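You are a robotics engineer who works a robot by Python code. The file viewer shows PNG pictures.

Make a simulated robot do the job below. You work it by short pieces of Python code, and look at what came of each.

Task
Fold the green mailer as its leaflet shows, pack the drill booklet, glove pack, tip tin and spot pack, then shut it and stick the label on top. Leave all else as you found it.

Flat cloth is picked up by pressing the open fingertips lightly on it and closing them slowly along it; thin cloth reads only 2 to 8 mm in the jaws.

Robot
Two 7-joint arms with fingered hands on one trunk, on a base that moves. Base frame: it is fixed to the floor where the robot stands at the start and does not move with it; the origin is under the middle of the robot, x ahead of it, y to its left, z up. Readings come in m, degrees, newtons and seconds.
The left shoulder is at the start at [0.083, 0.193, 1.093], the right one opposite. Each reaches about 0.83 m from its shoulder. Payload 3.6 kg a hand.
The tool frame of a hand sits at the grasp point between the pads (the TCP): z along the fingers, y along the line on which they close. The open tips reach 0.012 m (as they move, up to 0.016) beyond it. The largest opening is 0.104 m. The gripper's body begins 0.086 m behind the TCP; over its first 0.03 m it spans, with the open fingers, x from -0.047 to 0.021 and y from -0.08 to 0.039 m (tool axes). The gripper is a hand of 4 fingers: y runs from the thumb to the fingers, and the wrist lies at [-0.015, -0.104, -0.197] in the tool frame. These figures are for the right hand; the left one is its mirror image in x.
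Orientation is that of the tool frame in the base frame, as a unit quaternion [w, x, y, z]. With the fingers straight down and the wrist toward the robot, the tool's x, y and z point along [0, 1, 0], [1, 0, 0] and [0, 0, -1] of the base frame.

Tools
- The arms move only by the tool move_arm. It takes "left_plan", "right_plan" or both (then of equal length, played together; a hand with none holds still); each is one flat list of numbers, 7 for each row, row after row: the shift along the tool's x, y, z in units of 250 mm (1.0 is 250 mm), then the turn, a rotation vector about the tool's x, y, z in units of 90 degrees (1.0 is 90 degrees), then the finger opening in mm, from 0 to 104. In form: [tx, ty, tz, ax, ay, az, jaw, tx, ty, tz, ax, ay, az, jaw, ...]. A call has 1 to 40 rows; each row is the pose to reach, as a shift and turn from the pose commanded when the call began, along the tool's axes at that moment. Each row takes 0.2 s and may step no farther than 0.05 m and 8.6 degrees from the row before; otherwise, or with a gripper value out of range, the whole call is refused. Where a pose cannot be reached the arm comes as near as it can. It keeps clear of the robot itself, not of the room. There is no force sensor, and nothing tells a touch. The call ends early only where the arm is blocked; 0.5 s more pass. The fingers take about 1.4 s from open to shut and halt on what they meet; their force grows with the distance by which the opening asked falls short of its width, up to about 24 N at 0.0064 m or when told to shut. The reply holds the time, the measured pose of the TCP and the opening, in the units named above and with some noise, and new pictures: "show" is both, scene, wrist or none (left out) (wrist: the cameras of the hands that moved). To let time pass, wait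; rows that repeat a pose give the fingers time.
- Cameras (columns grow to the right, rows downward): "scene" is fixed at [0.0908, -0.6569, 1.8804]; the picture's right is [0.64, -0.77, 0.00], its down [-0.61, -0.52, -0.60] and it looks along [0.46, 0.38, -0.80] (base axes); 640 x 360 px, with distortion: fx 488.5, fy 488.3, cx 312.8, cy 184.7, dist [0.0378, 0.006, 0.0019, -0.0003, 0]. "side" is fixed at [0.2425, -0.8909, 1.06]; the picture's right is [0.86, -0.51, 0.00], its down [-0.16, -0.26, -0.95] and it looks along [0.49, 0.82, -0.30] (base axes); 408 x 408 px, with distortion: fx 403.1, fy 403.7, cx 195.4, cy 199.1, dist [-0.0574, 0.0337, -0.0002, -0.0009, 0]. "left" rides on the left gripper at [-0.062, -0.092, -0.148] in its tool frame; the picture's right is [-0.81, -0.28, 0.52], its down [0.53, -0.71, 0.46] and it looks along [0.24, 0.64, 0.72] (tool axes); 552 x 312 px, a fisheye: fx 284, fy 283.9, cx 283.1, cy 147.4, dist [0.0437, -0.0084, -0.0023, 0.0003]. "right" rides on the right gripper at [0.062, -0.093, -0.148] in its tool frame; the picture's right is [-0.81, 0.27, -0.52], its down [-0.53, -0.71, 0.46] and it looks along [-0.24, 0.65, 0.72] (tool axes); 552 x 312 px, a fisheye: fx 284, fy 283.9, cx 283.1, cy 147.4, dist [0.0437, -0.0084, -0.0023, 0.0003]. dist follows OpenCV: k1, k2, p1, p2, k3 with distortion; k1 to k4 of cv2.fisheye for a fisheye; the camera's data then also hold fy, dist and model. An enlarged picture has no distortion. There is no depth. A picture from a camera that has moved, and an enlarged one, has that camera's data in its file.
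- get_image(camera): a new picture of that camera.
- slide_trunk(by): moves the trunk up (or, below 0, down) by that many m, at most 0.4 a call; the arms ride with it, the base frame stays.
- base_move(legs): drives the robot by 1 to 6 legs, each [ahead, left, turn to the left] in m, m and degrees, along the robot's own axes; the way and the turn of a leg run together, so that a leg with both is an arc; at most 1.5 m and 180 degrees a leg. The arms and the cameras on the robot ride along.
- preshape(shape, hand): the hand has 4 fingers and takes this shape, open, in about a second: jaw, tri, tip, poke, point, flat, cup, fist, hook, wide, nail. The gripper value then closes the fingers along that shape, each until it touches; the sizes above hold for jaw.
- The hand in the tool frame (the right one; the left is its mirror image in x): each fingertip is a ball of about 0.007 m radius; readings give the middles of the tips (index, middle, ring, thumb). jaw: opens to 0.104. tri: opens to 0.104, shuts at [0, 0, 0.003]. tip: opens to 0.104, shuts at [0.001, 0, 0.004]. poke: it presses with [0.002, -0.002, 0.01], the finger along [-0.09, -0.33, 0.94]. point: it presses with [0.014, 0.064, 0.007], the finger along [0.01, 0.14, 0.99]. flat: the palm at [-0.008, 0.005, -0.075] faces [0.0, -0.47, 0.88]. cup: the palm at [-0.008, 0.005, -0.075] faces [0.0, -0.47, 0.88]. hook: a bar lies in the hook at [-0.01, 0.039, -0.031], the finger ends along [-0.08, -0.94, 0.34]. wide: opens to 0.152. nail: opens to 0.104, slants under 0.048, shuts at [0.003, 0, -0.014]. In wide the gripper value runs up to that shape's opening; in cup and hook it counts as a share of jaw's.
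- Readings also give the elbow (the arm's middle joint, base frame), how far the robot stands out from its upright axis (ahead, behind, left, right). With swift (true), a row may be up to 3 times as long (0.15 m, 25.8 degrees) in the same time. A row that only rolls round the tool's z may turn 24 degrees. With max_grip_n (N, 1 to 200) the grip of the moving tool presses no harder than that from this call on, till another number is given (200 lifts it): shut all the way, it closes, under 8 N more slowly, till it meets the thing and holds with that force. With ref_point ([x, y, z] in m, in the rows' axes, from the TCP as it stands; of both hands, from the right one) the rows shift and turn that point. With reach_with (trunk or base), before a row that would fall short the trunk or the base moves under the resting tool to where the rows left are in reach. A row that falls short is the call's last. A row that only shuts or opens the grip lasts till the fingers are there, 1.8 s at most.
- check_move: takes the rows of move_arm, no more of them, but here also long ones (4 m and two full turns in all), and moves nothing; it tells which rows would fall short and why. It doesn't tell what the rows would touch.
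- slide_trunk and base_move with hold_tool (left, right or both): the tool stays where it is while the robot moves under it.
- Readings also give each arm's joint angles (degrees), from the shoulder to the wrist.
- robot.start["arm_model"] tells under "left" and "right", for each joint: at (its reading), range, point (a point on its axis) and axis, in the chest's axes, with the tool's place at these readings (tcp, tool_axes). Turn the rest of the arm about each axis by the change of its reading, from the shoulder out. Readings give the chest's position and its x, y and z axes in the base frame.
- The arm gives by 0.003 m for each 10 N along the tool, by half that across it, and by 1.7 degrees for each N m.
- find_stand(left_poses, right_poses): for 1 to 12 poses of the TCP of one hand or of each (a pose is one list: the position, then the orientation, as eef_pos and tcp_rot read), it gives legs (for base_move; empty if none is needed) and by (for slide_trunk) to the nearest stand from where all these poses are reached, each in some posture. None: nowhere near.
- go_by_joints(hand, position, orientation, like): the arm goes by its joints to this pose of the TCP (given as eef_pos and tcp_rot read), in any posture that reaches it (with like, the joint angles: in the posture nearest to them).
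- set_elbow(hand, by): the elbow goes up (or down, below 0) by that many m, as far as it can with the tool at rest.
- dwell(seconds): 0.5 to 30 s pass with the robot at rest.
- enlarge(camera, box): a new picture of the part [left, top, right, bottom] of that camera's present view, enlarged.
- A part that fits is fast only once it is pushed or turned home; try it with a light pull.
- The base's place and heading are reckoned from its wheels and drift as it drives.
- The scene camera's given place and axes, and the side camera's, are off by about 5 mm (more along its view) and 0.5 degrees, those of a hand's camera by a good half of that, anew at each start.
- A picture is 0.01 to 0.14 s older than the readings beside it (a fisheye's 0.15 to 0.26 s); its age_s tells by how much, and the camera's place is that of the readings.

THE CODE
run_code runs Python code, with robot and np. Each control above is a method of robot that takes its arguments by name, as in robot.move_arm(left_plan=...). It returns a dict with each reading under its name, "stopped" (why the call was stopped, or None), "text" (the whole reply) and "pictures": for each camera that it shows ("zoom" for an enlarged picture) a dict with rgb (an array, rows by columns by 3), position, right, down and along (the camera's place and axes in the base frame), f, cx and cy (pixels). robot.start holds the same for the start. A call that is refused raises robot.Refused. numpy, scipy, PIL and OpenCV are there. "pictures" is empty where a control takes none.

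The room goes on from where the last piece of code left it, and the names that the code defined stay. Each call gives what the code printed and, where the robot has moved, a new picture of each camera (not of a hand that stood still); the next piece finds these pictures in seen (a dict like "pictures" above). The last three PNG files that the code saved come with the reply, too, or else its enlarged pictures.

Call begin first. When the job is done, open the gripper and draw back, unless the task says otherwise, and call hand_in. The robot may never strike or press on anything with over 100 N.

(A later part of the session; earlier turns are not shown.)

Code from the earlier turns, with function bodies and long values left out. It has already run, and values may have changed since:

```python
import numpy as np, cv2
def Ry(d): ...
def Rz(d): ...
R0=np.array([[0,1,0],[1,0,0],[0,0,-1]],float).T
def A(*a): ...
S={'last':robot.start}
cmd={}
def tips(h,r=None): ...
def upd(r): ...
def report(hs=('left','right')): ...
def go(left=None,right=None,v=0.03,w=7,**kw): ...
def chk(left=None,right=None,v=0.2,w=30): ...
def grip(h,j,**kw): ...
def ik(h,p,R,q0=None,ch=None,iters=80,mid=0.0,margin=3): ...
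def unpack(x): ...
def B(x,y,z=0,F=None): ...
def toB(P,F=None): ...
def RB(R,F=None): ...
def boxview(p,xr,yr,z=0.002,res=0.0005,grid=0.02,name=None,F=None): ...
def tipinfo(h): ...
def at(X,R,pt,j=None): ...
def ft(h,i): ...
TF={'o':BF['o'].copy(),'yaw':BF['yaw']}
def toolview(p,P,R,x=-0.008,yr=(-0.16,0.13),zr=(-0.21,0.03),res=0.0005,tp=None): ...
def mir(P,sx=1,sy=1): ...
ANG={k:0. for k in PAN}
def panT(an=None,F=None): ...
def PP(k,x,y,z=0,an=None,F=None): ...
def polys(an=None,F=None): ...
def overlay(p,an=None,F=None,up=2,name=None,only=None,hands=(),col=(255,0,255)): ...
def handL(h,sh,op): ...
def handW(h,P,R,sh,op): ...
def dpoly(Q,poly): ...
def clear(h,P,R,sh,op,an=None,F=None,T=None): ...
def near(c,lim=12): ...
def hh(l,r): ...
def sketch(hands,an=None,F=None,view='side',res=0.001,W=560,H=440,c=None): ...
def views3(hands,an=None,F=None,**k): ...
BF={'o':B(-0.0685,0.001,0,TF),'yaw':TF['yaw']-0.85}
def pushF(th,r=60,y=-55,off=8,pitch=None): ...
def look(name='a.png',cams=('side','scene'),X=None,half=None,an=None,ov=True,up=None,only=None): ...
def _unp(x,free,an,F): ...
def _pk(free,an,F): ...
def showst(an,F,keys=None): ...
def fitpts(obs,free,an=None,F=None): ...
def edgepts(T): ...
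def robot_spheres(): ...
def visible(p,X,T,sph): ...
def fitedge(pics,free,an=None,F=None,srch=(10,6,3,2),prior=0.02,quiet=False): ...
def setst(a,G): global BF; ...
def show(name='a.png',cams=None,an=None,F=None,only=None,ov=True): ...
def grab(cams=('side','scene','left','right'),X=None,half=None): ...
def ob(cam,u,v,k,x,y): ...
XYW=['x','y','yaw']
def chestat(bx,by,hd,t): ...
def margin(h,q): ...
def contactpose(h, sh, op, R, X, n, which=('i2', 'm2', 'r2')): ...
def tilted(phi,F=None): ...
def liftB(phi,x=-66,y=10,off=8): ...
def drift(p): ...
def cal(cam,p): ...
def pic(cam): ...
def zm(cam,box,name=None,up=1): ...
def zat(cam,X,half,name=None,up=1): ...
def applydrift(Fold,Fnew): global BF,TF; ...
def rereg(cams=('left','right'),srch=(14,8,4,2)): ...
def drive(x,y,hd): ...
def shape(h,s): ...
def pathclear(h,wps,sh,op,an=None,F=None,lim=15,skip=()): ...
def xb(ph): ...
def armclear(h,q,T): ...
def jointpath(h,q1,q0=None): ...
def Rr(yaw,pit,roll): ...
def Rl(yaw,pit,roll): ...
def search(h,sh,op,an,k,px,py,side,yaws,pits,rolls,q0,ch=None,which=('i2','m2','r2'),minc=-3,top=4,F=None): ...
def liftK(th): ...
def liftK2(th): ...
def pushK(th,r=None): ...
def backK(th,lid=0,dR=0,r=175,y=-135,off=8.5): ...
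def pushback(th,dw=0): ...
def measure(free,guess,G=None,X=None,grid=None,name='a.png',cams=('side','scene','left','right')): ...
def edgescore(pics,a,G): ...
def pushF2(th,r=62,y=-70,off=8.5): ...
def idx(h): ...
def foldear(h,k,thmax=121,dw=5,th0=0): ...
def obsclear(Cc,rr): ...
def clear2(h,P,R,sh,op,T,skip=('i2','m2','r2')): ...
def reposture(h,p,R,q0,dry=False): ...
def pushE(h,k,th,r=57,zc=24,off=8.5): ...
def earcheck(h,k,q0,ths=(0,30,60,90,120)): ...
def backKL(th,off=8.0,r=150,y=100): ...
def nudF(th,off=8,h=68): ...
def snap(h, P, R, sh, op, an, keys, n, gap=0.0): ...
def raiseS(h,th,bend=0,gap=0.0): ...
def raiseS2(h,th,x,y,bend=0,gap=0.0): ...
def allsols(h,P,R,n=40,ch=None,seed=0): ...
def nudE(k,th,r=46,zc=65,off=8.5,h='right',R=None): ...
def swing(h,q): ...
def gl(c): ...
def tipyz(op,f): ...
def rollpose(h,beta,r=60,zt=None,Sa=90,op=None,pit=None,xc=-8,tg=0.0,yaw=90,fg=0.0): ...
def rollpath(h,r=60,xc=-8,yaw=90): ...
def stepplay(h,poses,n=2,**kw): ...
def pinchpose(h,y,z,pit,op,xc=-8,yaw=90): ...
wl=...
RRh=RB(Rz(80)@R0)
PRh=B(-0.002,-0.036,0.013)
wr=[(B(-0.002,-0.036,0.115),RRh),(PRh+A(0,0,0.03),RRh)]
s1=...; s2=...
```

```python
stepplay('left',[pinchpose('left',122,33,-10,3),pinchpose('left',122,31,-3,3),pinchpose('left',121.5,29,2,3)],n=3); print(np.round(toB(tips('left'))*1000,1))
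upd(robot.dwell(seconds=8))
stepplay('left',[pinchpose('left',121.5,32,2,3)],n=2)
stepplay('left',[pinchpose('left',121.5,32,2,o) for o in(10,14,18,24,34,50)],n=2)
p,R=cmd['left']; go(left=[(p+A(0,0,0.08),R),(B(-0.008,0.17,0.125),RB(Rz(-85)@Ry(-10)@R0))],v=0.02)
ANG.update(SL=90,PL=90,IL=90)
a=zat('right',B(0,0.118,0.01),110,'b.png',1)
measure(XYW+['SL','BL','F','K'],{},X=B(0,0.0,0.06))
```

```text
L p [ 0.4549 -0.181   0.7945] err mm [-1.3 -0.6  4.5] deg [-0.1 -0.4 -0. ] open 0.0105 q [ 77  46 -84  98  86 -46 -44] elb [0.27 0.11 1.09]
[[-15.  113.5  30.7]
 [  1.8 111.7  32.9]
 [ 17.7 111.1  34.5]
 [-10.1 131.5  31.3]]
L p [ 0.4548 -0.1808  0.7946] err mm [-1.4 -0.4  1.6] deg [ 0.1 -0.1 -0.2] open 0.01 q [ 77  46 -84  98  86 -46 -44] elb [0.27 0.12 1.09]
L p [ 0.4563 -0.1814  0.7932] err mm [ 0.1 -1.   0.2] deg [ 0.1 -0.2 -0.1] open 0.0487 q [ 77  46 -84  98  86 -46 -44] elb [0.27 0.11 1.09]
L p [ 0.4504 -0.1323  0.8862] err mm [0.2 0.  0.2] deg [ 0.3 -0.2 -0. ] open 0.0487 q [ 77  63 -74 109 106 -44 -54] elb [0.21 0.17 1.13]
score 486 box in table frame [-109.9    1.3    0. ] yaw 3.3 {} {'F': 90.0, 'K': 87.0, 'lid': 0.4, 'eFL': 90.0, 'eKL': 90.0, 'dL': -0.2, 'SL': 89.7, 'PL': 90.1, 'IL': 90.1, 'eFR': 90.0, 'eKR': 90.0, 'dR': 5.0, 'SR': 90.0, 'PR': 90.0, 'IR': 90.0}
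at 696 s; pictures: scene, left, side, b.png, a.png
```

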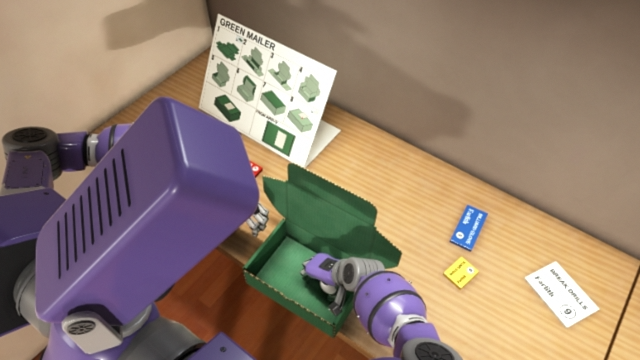

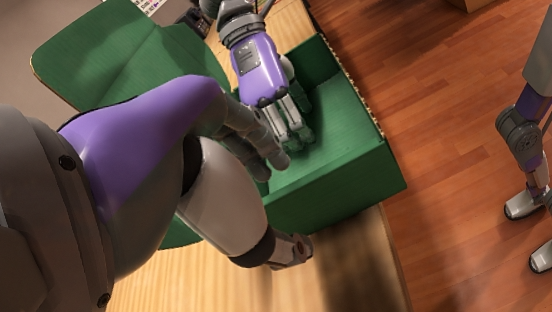

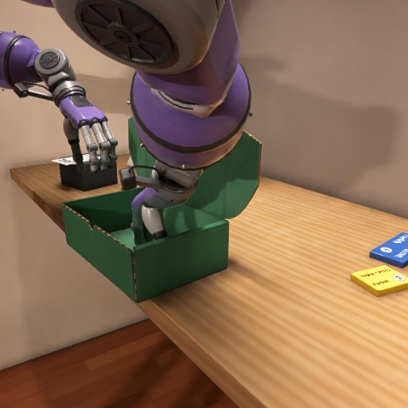

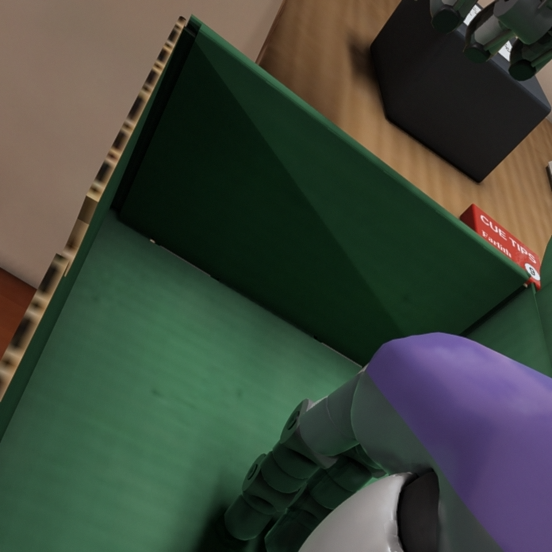

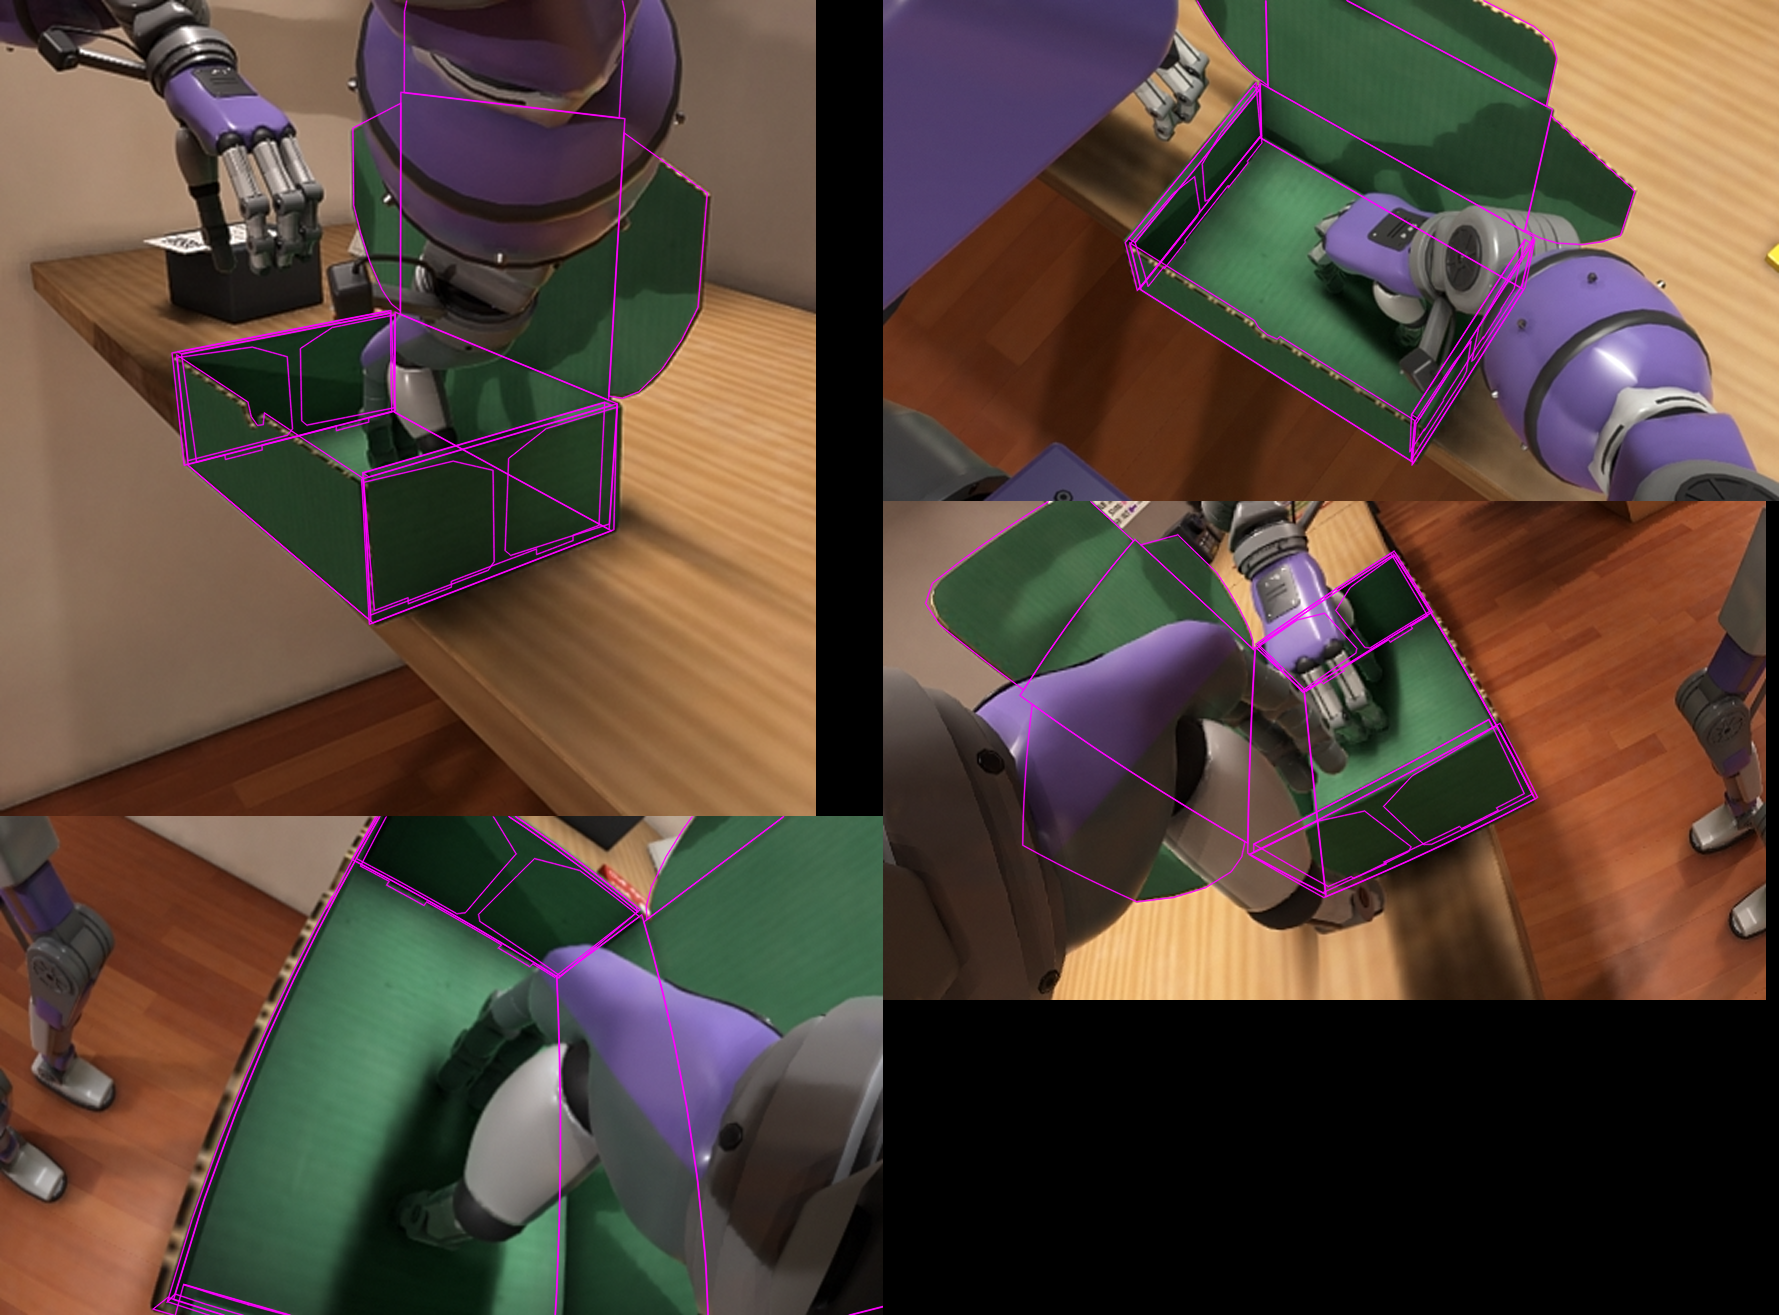

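```python
a=zm('scene',[190,10,350,175],'a.png',2)
a=zm('scene',[200,55,290,125],'b.png',2)
a=zm('scene',[250,70,330,160],'c.png',2)
```

```text
at 696 s; pictures: a.png, b.png, c.png
```

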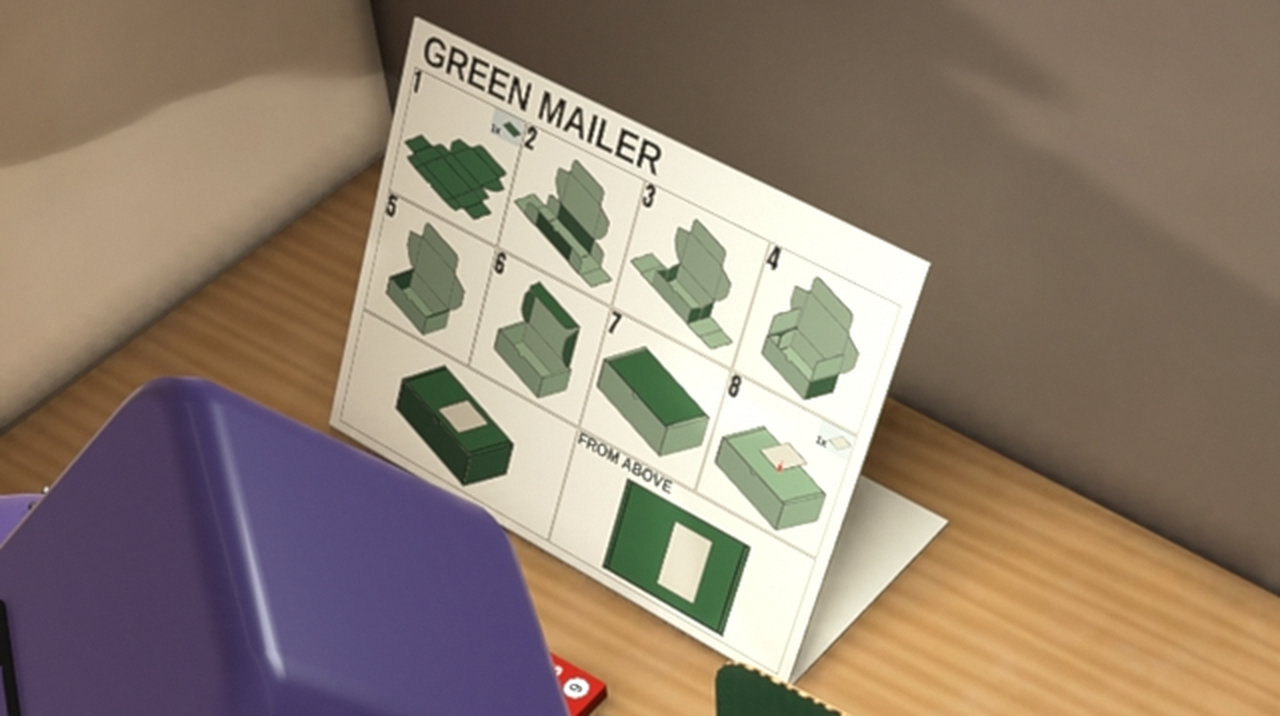

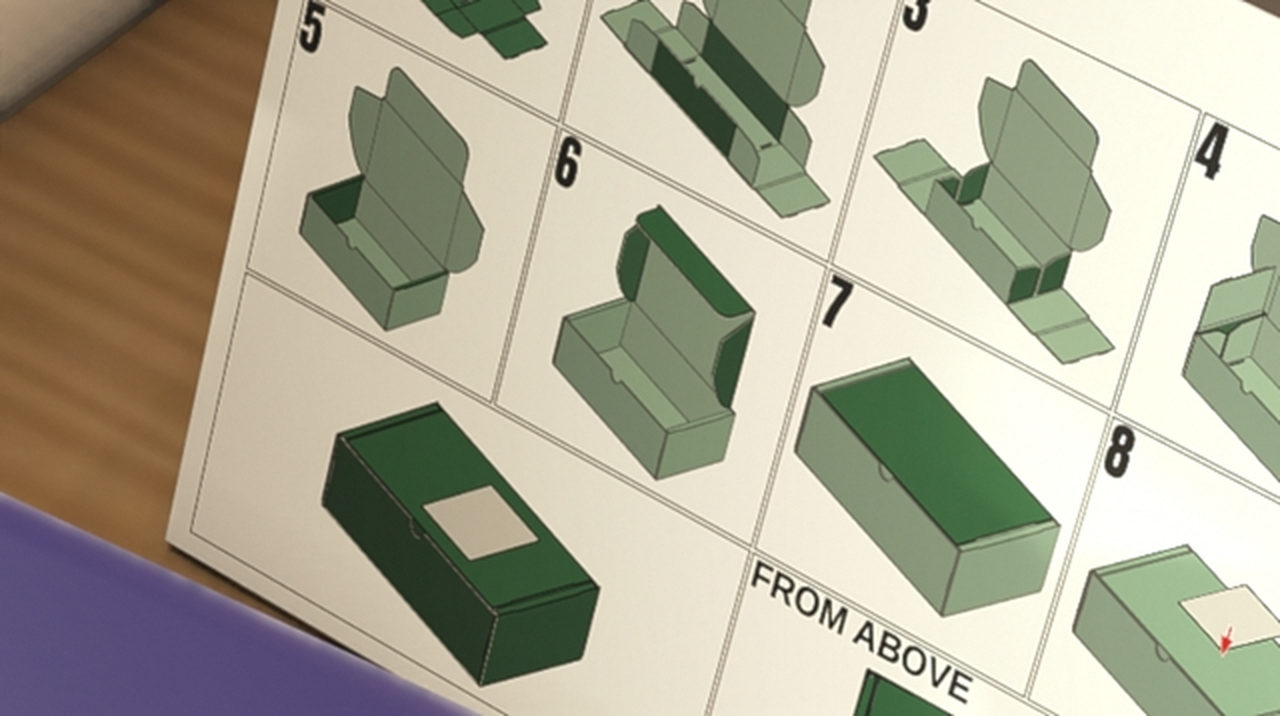

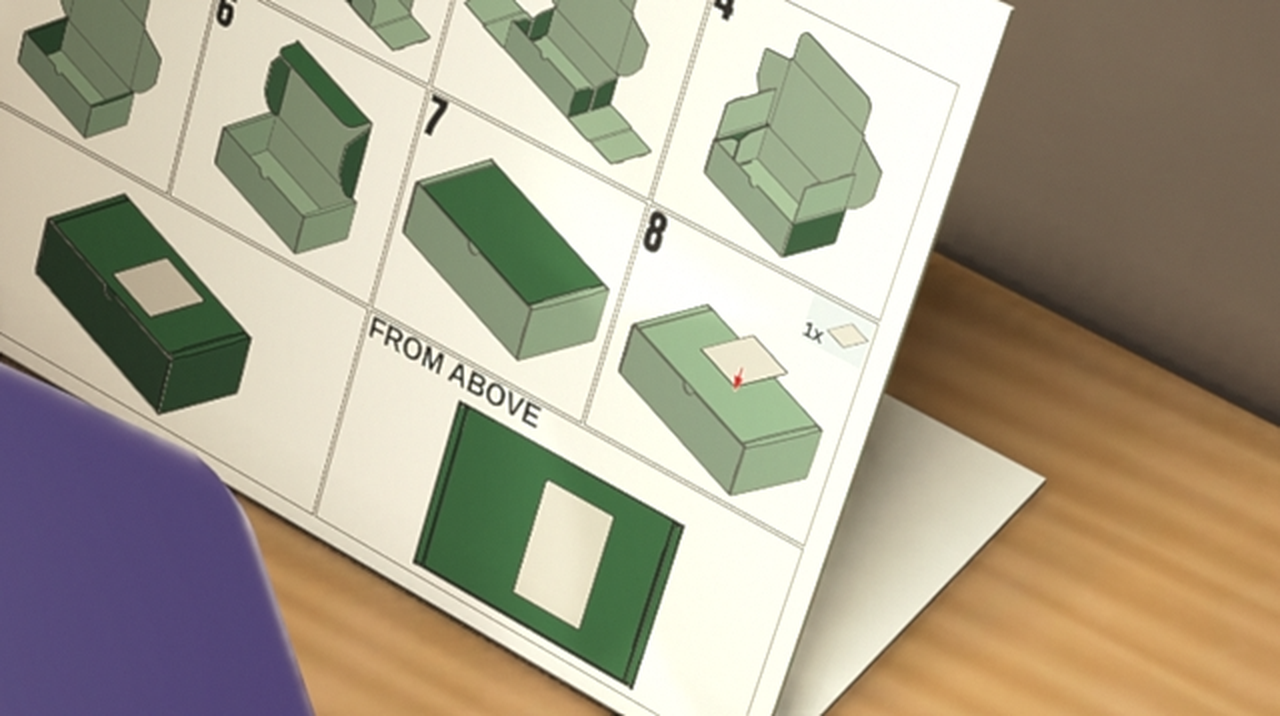

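```python
print({k:v for k,v in S['last'].items() if 'stands' in k or 'trunk' in k or 'robot' in k})
p,R=cmd['right']; Rp2=RB(Rz(35)@R0)
Pst=B(0.0,-0.022,0.035)
go(right=[(p+A(0,0,0.03),R),(Pst,Rp2)],v=0.012)
Pc=snap('right',Pst,Rp2,'jaw',52,{},['K','lid'],-Rz(BF['yaw'])[:,0],0.0) if False else None
for dx in np.arange(0,0.05,0.005): 
    P=B(dx,-0.022,0.035); c=clear('right',P,Rp2,'jaw',52); print(round(dx*1000),near(c,15))
```

```text
{'trunk travel left (down, up)': [-0.452, 0.085], 'robot x, y, heading': [0.0413, -0.2929, 3.4], 'stands out': [0.5, 0.26, 0.528, 0.445]}
R p [ 0.4846 -0.3209  0.7967] err mm [2.8 0.  0.7] deg [-0.2 -0.2 -0.1] open 0.0517 q [  31   16  -26  110 -157   72  173] elb [ 0.18 -0.55  0.93]
0 
5 
10 K:11(r0) lid:13(r0)
15 K:6(r0) lid:8(r0)
20 K:1(r0) lid:3(r0)
25 K:-4(r0) lid:-2(r0)
30 K:-9(r0) lid:-6(r0)
35 K:-10(m0) lid:-10(r0)
40 K:-10(m0) lid:-10(r0)
45 K:-8(m2) lid:-10(r0)
at 699 s; pictures: scene, right, side
```

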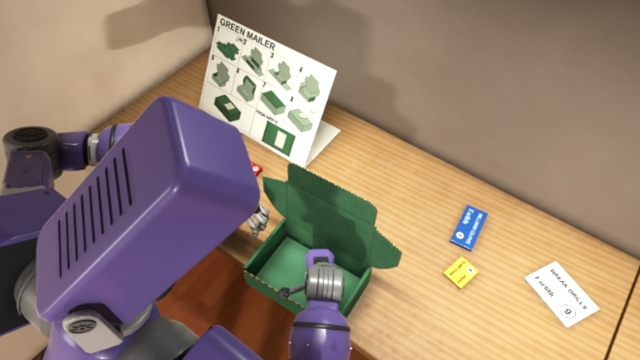

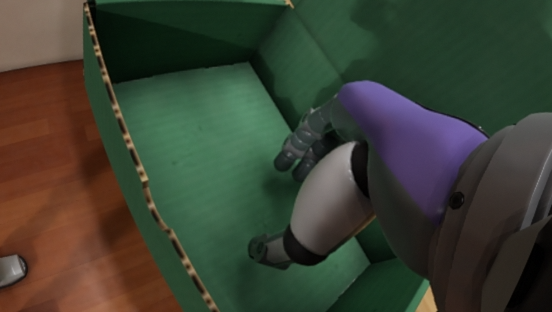

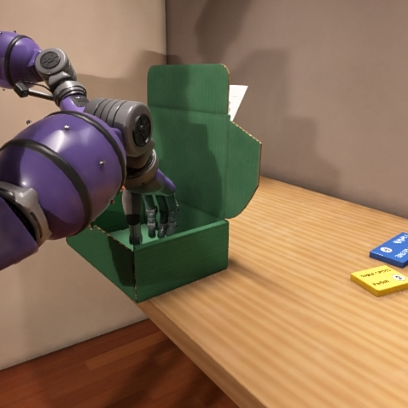

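```python
print(armclear('right',S['last']['right_joint angles'],panT()))
Rp2=RB(Rz(35)@Ry(-5)@R0)
Pst=B(0.008,0.003,0.022); Pc=snap('right',Pst-0.03*Rz(BF['yaw'])[:,0],Rp2,'jaw',52,{},['K','lid'],-Rz(BF['yaw'])[:,0],0.0)
Pc=Pst.copy()
while clear('right',Pc,Rp2,'jaw',52)['K'][0]>0.3: Pc=Pc+0.0005*Rz(BF['yaw'])[:,0]
print(toB(Pc),near(clear('right',Pc,Rp2,'jaw',52),20))
Pe=Pc+0.040*Rz(TF['yaw'])[:,0]
go(right=[(Pst,Rp2),(Pc,Rp2),(Pe,Rp2),(Pe-0.018*Rz(TF['yaw'])[:,0],Rp2)],v=0.006)
print(armclear('right',S['last']['right_joint angles'],panT()))
G=dict(BF,o=BF['o']+0.040*Rz(TF['yaw'])[:,0])
measure(XYW+['F','K','lid'],{},G,X=B(0.04,0,0.06))
```

```text
(90, 'SR')
[0.023 0.003 0.022] base:7(t2) K:-0(r0) lid:6(r0) table:9(t2)
R p [ 0.5262 -0.2906  0.7842] err mm [2.9 0.9 1.2] deg [-0.2 -0.1 -0. ] open 0.0517 q [  34   11  -25  100 -157   64  168] elb [ 0.2  -0.52  0.92]
(64, 'SR')
score 427 box in table frame [-67.7   5.7   0. ] yaw 0.6 {} {'F': 89.9, 'K': 86.3, 'lid': 2.6, 'eFL': 90.0, 'eKL': 90.0, 'dL': -0.2, 'SL': 89.7, 'PL': 90.1, 'IL': 90.1, 'eFR': 90.0, 'eKR': 90.0, 'dR': 5.0, 'SR': 90.0, 'PR': 90.0, 'IR': 90.0}
at 703 s; pictures: scene, right, side, a.png
```

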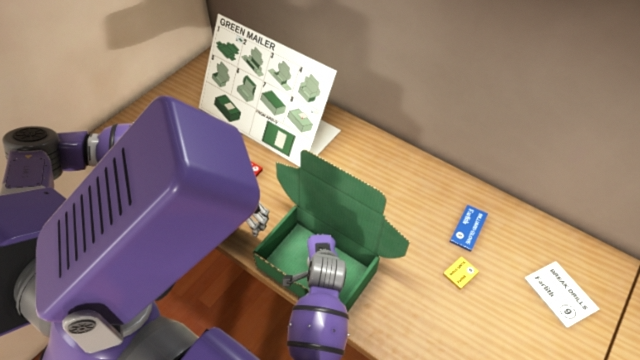

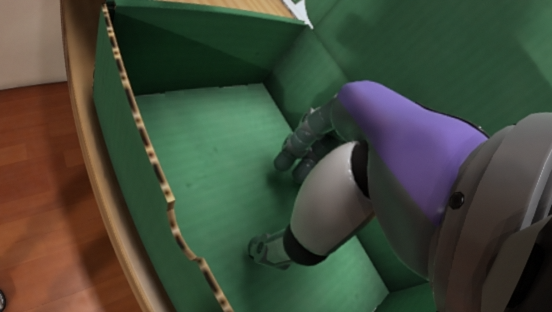

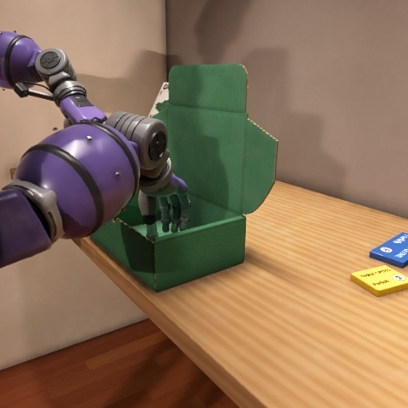

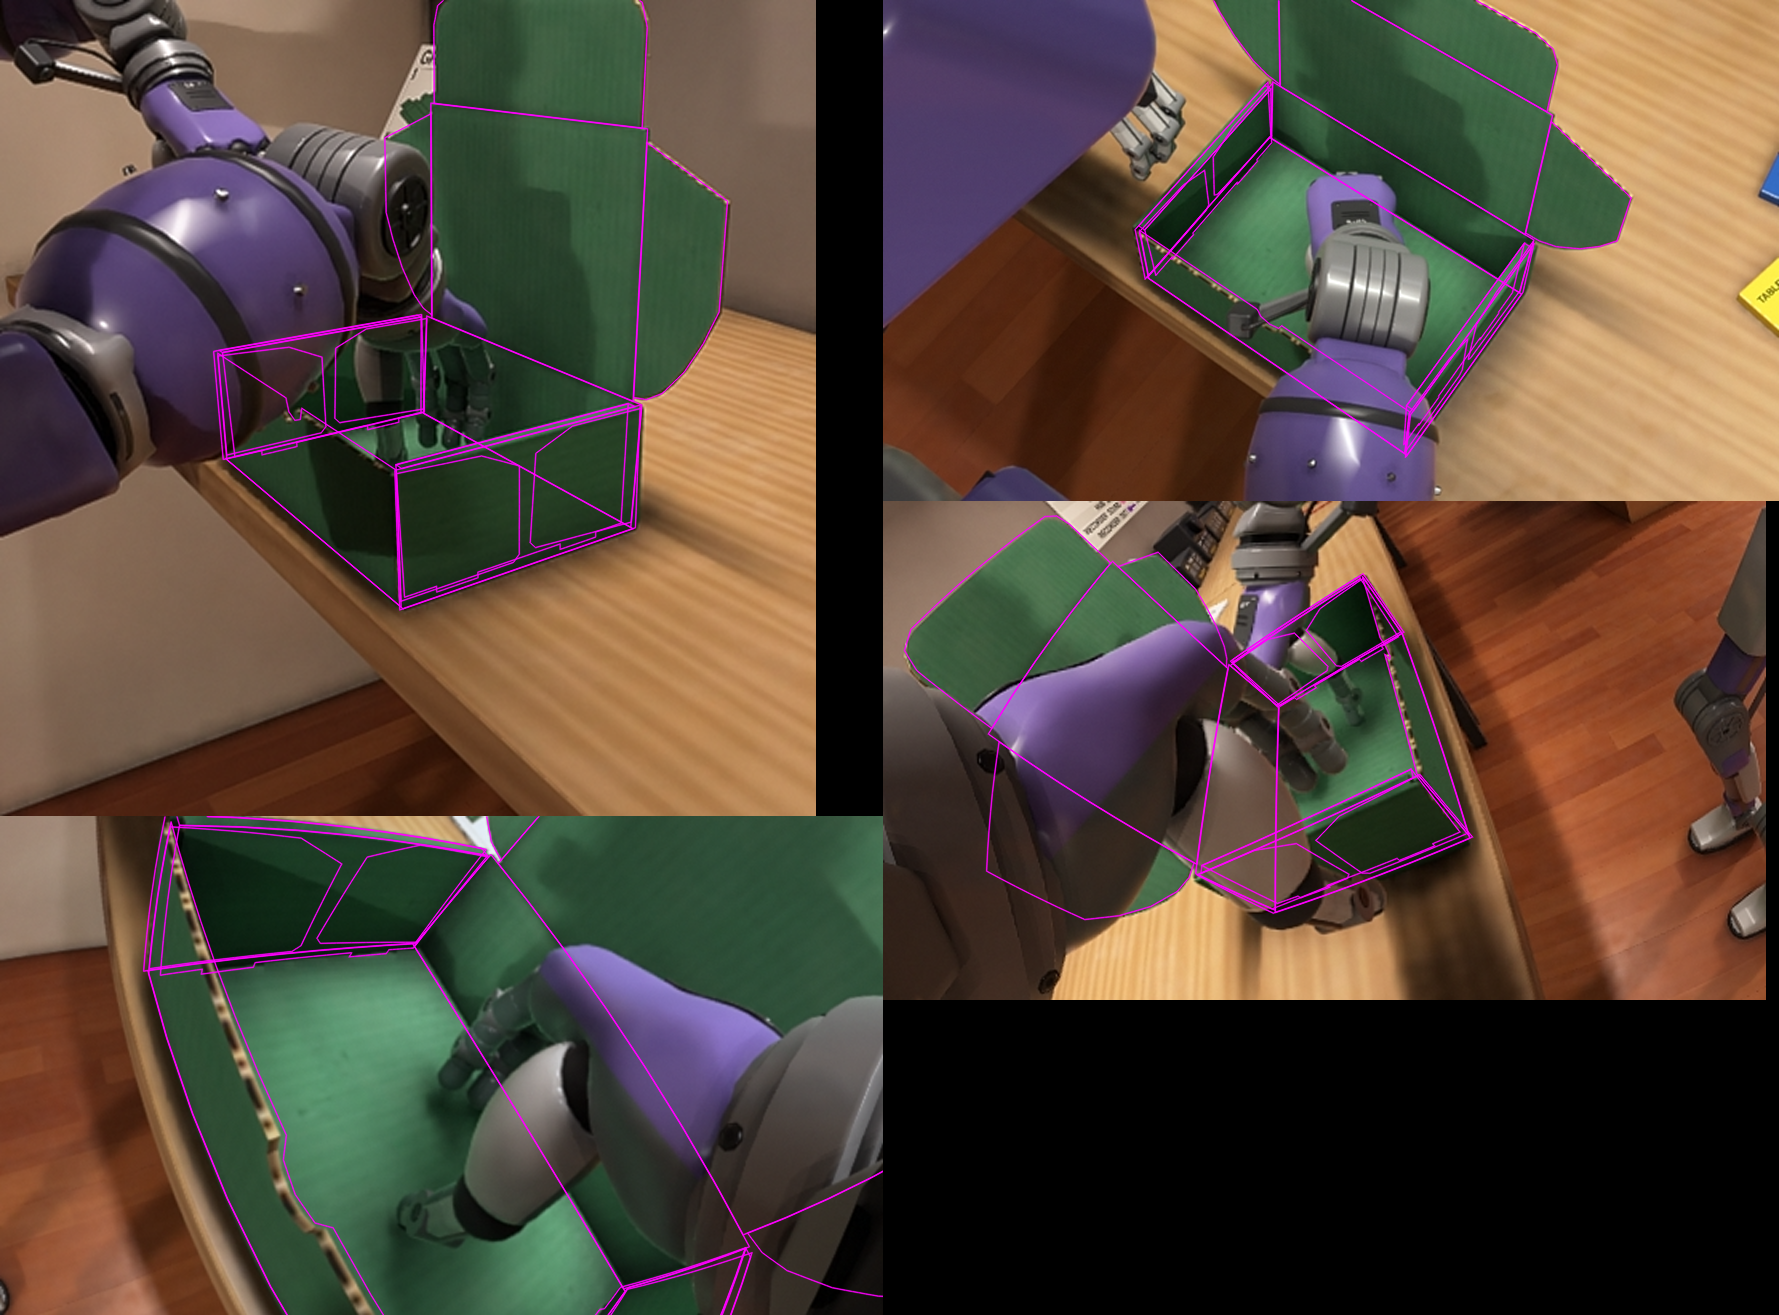

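```python
def pushD(h,th,lam=None,fx=220,fy=166,gap=0.0,yaw=None,pit=-25):
    s=1 if h=='left' else -1; k='dL' if s>0 else 'dR'
    lam=np.interp(th,[0,15,30,45,60,90,125],[0,8,12,11,8,2,-2]) if lam is None else lam
    an={k:th,'lid':lam+90-ANG['K']-1}
    yaw=np.interp(th,[0,40,90,125],[100,96,85,72]) if yaw is None else yaw
    R=RB(Rz(-s*yaw)@Ry(pit)@R0); P=at(PP(k,fx,s*fy,-8,an),R,idx(h))[0]
    P=snap(h,P,R,'point',0,an,[k],-panT(an)[k][0][:,2],gap); return (P,R,None),an
RRh=RB(Rz(50)@R0); PRh=B(-0.005,0.0,0.013)
print(near(clear('right',PRh,RRh,'jaw',104),30))
for th in (0,15,30,45,60,90,110,125):
    (P,R,_),an=pushD('left',th); q,e=ik('left',P,R,mid=0.3)
    print(th,np.round(toB(P+R@idx('left'))*1000),near(clear('left',P,R,'point',0,an),15),clear2('left',P,R,'point',0,panT(an))[:2],'|',near(clear('right',PRh,RRh,'jaw',104,an),15),hh((P,R,'point',0),(PRh,RRh,'jaw',104)),np.round(q),round(e,4))
```

```text
base:-0(m2) F:30(t2) K:18(r1) table:2(m2)
0 [ 95. 166. 140.] dL:0(i2) (1.6, 'dL') | base:-0(m2) table:2(m2) (146, 'i2', 'm0') [  86.   24.  -48.   22.  112.  -97. -109.] 0.0353
15 [ 73. 166. 139.] dL:0(i2) (6.1, 'dL') | base:-0(m2) table:2(m2) (140, 'i2', 'm0') [  83.   24.  -38.   23.  104.  -98. -108.] 0.0133
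30 [ 56. 163. 136.] dL:-0(i2) (8.9, 'dL') | base:-0(m2) table:2(m2) (133, 'i2', 'm0') [  80.   25.  -37.   27.  105.  -96. -107.] 0.0
45 [ 45. 157. 134.] dL:-0(i2) (9.8, 'dL') | base:-0(m2) table:2(m2) (124, 'i2', 'palm') [ 72.  31. -37.  43. 108. -91. -99.] 0.0
60 [ 38. 148. 135.] dL:0(i2) (9.9, 'dL') | base:-0(m2) table:2(m2) (114, 'i2', 'palm') [ 66.  34. -34.  55. 108. -86. -92.] 0.0
90 [ 33. 123. 140.] dL:-0(i2) (9.8, 'dL') | base:-0(m2) table:2(m2) (92, 'i2', 'palm') [ 58.  36. -29.  71. 106. -76. -81.] 0.0
110 [ 36. 105. 142.] dL:-0(i2) (9.6, 'dL') | base:-0(m2) table:2(m2) (78, 'i2', 'palm') [ 52.  38. -28.  81. 102. -66. -72.] 0.0
125 [ 42.  92. 143.] dL:0(i2) (9.5, 'dL') | base:-0(m2) table:2(m2) (70, 'i2', 'palm') [ 50.  40. -31.  87. 100. -57. -65.] 0.0
at 703 s; pictures: none, as the robot has not moved
```

```python
p,R=cmd['right']
go(right=[(B(-0.01,0.0,0.04),R),(B(-0.02,-0.02,0.125),R),(B(-0.07,-0.12,0.135),RB(Rz(45)@R0))],v=0.025)
go(left=[(B(-0.08,0.15,0.135),RB(Rz(-65)@Ry(-10)@R0))],v=0.025)
drive(0.095,-0.21,3.9); report(); rereg(srch=(8,4,2))
measure(XYW+['F','K','lid','tuck','dL','dR'],{})
```

```text
R p [ 0.4614 -0.4205  0.8968] err mm [ 0.6 -3.5  0.8] deg [-0.  -0.4 -0.2] open 0.0518 q [  29   23   -4  127 -136   93  160] elb [ 0.17 -0.6   0.93]
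L p [ 0.4276 -0.1492  0.8982] err mm [-0.9 -0.4  2.2] deg [-0.   0.3 -0.1] open 0.0487 q [ 75  68 -78 124  75 -33 -12] elb [0.19 0.19 1.14]
None [0.0926, -0.2136, 3.7]
L p [ 0.4794 -0.0655  0.8964] err mm [0. 0. 0.] deg [0. 0. 0.] open 0.0487 q [ 75  68 -78 124  75 -33 -13] elb [0.24 0.27 1.14]
R p [ 0.5135 -0.3359  0.8964] err mm [0. 0. 0.] deg [0. 0. 0.] open 0.0518 q [  29   23   -5  127 -136   93  161] elb [ 0.23 -0.52  0.94]
n [247, 169] med res mm 0.46 weak: []
box in table frame [-68.3   5.9   0. ] yaw 0.3 {} {'F': 89.9, 'K': 86.3, 'lid': 2.6, 'eFL': 90.0, 'eKL': 90.0, 'dL': -0.2, 'SL': 89.7, 'PL': 90.1, 'IL': 90.1, 'eFR': 90.0, 'eKR': 90.0, 'dR': 5.0, 'SR': 90.0, 'PR': 90.0, 'IR': 90.0}
n [232, 195] med res mm 0.58 weak: []
box in table frame [-68.6   5.    0. ] yaw 0.0 {} {'F': 89.9, 'K': 86.3, 'lid': 2.6, 'eFL': 90.0, 'eKL': 90.0, 'dL': -0.2, 'SL': 89.7, 'PL': 90.1, 'IL': 90.1, 'eFR': 90.0, 'eKR': 90.0, 'dR': 5.0, 'SR': 90.0, 'PR': 90.0, 'IR': 90.0}
drift step [-0.3 -0.9  0. ] -0.26
score 595 box in table frame [-68.3   5.9   0. ] yaw 0.3 {} {'F': 89.9, 'K': 85.4, 'lid': 3.9, 'tuck': 0.1, 'eFL': 90.0, 'eKL': 90.0, 'dL': 0.9, 'SL': 89.7, 'PL': 90.1, 'IL': 90.1, 'eFR': 90.0, 'eKR': 90.0, 'dR': 5.0, 'SR': 90.0, 'PR': 90.0, 'IR': 90.0}
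at 709 s; pictures: scene, right, left, side, a.png
```

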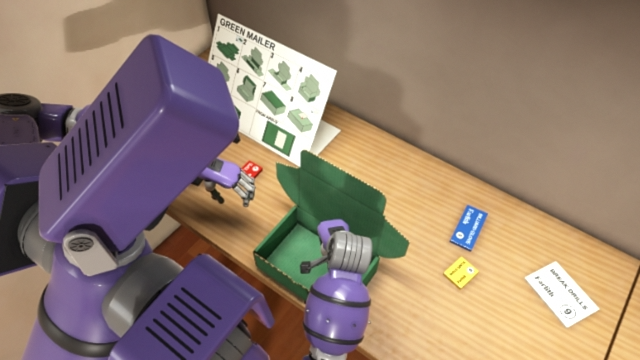

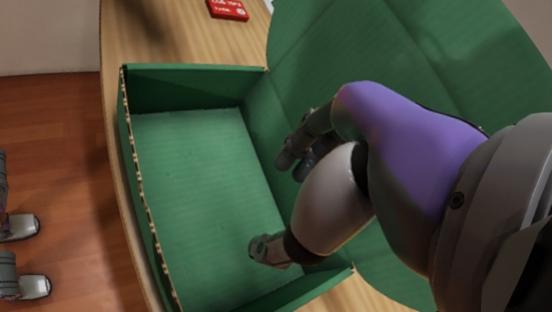

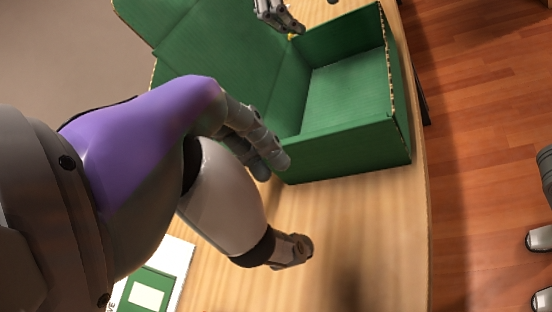

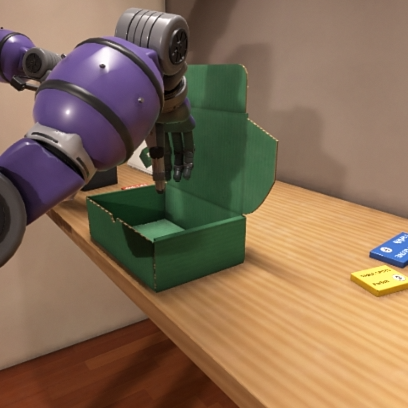

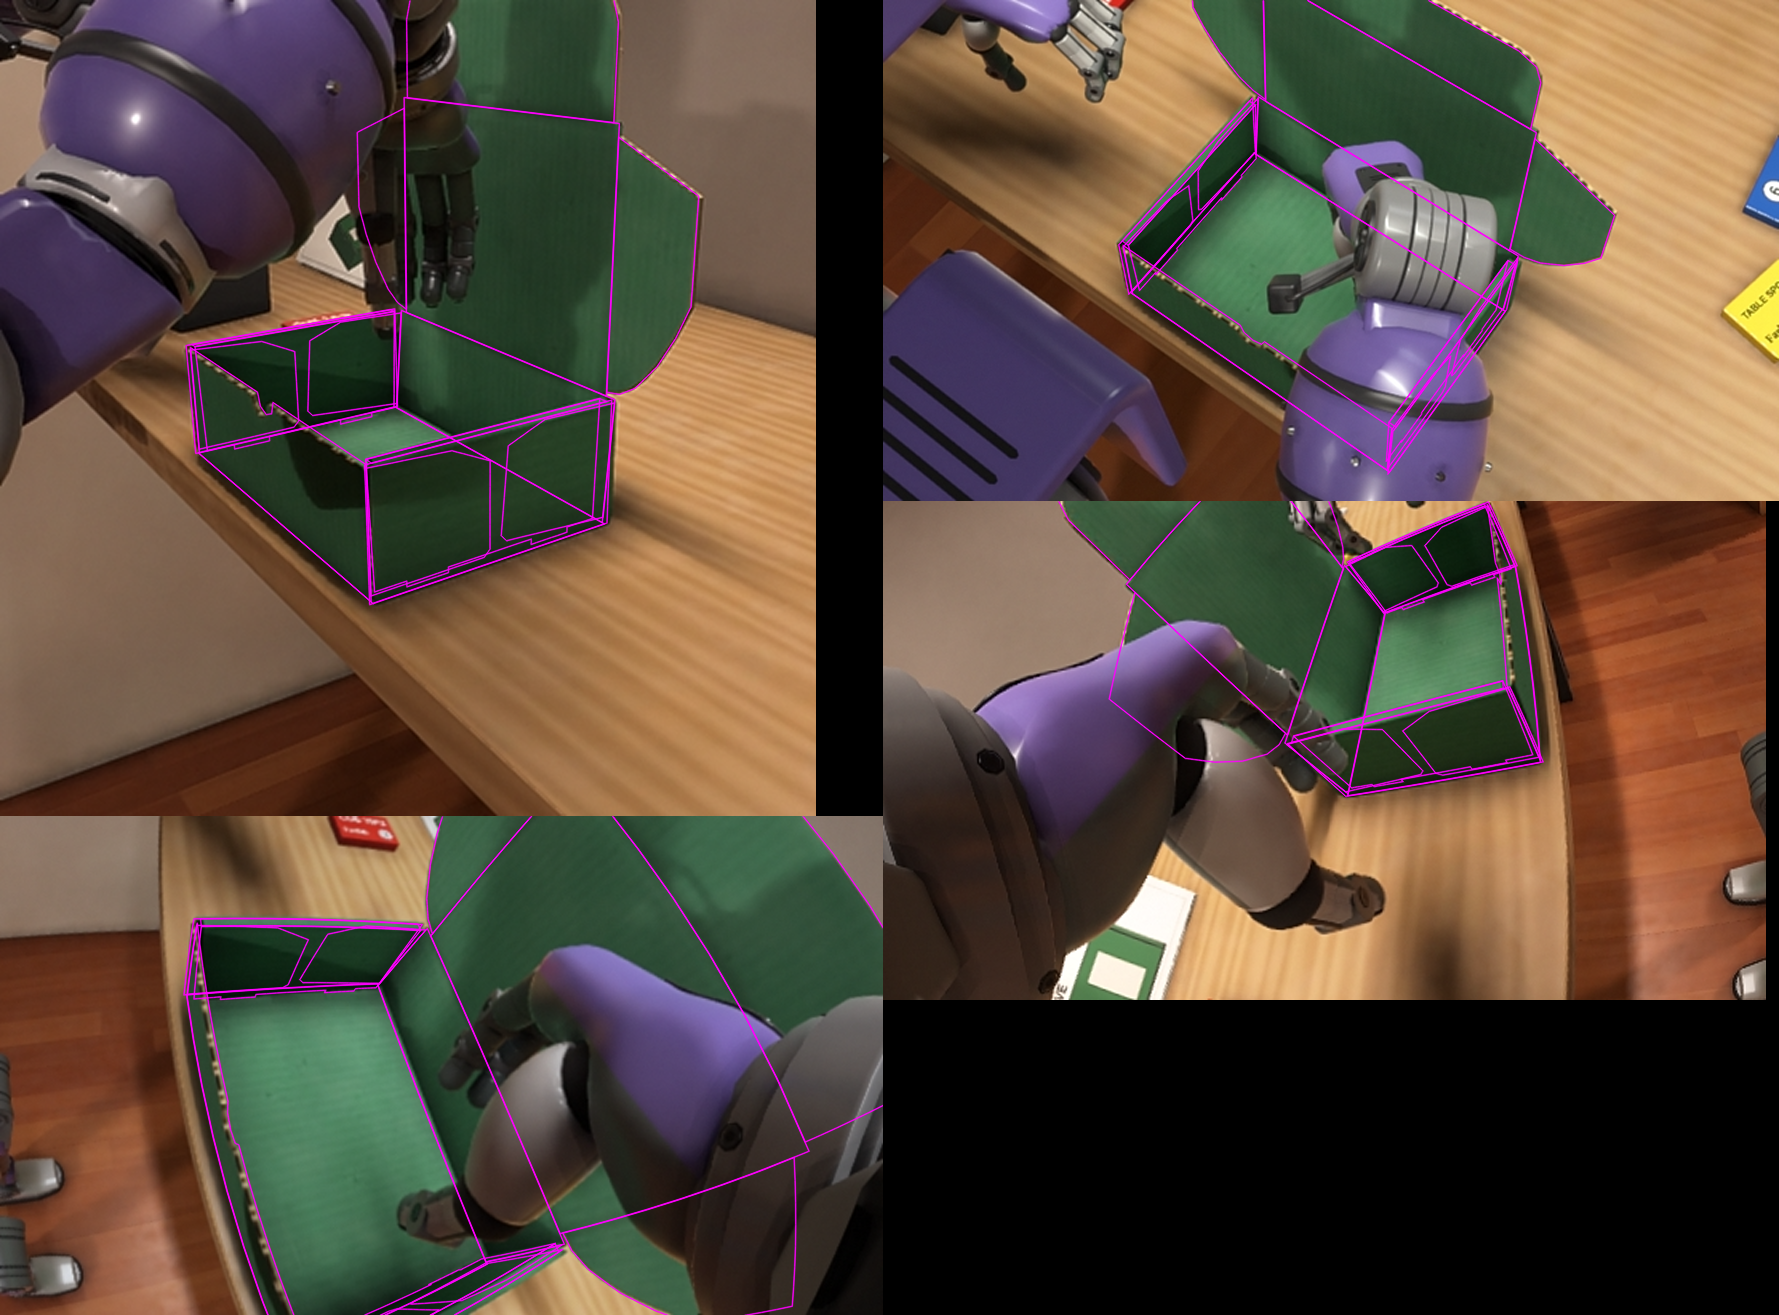

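```python
r=upd(robot.set_elbow(hand='right',by=0.08)); report(['right'])
RRh=RB(Rz(52)@R0); PRh=B(-0.005,-0.005,0.013)
go(right=[(B(-0.01,-0.02,0.12),RRh)],quiet=True); grip('right',104,quiet=True)
go(right=[(PRh+A(0,0,0.05),RRh),(PRh+A(0,0,0.02),RRh)],v=0.02); print(armclear('right',S['last']['right_joint angles'],panT()))
go(right=[(PRh+A(0,0,0.004),RRh),(PRh+A(0,0,-0.008),RRh)],v=0.008); print(armclear('right',S['last']['right_joint angles'],panT()))
shape('left','point')
(Pd,Rd,_),an=pushD('left',0,0,gap=0.012)
wl=[(B(0.0,0.29,0.135),RB(Rz(-85)@Ry(-20)@R0)),(Pd+RB(np.eye(3))@A(0,0.05,0),Rd),(Pd,Rd)]
pathclear('left',wl,'point',0); chk(left=wl+[pushD('left',t)[0] for t in (0,15,30,45,60,75,90,105,122)])
```

```text
R p [ 0.5137 -0.3362  0.8966] err mm [ 0.2 -0.3  0.2] deg [-0.1  0.   0.1] open 0.0518 q [  32   38  -15  127 -130   81  172] elb [ 0.24 -0.58  0.98]
R p [ 0.5144 -0.2999  0.7963] err mm [-0.8 -2.1  2.3] deg [ 0.2 -0.1 -0.1] open 0.0978 q [  28   29  -21  113 -136   70  156] elb [ 0.22 -0.54  0.95]
(86, 'SR')
R p [ 0.5162 -0.2979  0.7724] err mm [ 1.  -0.1  6.4] deg [ 0.9 -0.9 -0.1] open 0.0966 q [  26   28  -21  109 -136   65  153] elb [ 0.21 -0.53  0.94]
(70, 'SR')
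left min clearance (13.1, 'dL', 'i2') at 18 of 19
every row is in reach
left fingertips at the last pose, as now bent (base frame): [[0.553, -0.196, 0.905], [0.544, -0.105, 0.927], [0.557, -0.096, 0.932], [0.535, -0.158, 0.915]]
at 722 s; pictures: scene, right, left, side
```

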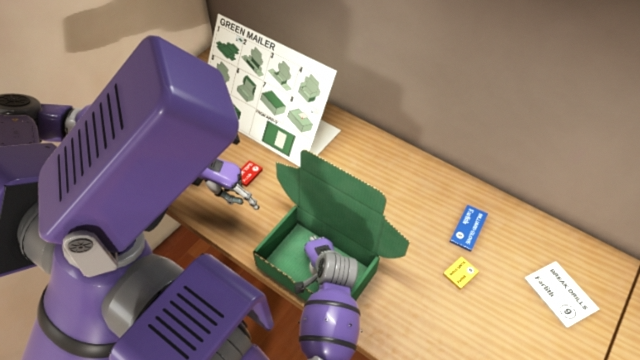

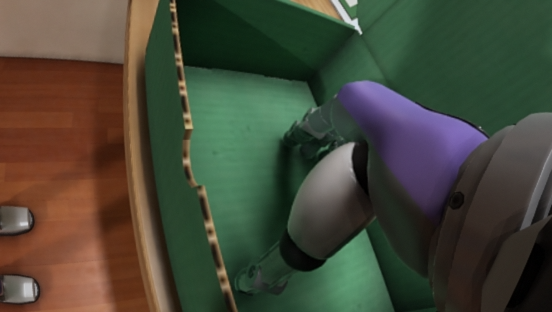

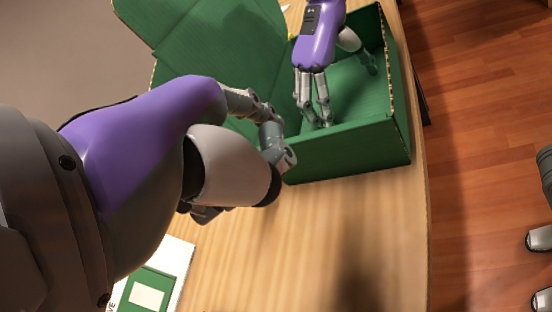

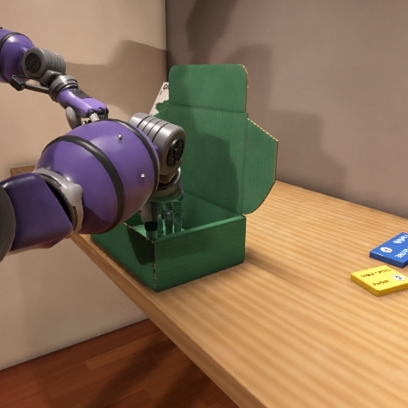

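```python
go(left=wl,v=0.025)
DL=[pushD('left',t)[0] for t in (0,15,30,45,60,75,90,105,122)]
go(left=DL[:4],v=0.005); report(['right'])
measure(XYW+['K','lid','dL'],{},grid=[{'lid':l,'dL':d} for l,d in((14,45),(22,35),(8,50))],X=B(0.04,0.05,0.12))
```

```text
L p [ 0.6345 -0.0646  0.8757] err mm [-0.8 -0.9  1.2] deg [0.  0.2 0.2] open 0.0 q [  85   26  -69   38  131  -83 -103] elb [0.39 0.11 1.09]
L p [ 0.5698 -0.0767  0.8703] err mm [ 0.3 -1.1  1.7] deg [0.  0.1 0.4] open 0.0962 q [ 75  44 -69  74 131 -63 -91] elb [0.32 0.19 1.08]
R p [ 0.5158 -0.2978  0.7734] err mm [ 0.6 -0.   7.4] deg [ 1.3 -1.  -0.1] open 0.0943 q [  26   28  -21  109 -136   65  153] elb [ 0.21 -0.54  0.94]
score 457 box in table frame [-68.    6.2   0. ] yaw 0.1 {} {'F': 89.9, 'K': 86.9, 'lid': 16.6, 'tuck': 0.1, 'eFL': 90.0, 'eKL': 90.0, 'dL': 39.3, 'SL': 89.7, 'PL': 90.1, 'IL': 90.1, 'eFR': 90.0, 'eKR': 90.0, 'dR': 5.0, 'SR': 90.0, 'PR': 90.0, 'IR': 90.0}
at 731 s; pictures: scene, left, side, a.png
```

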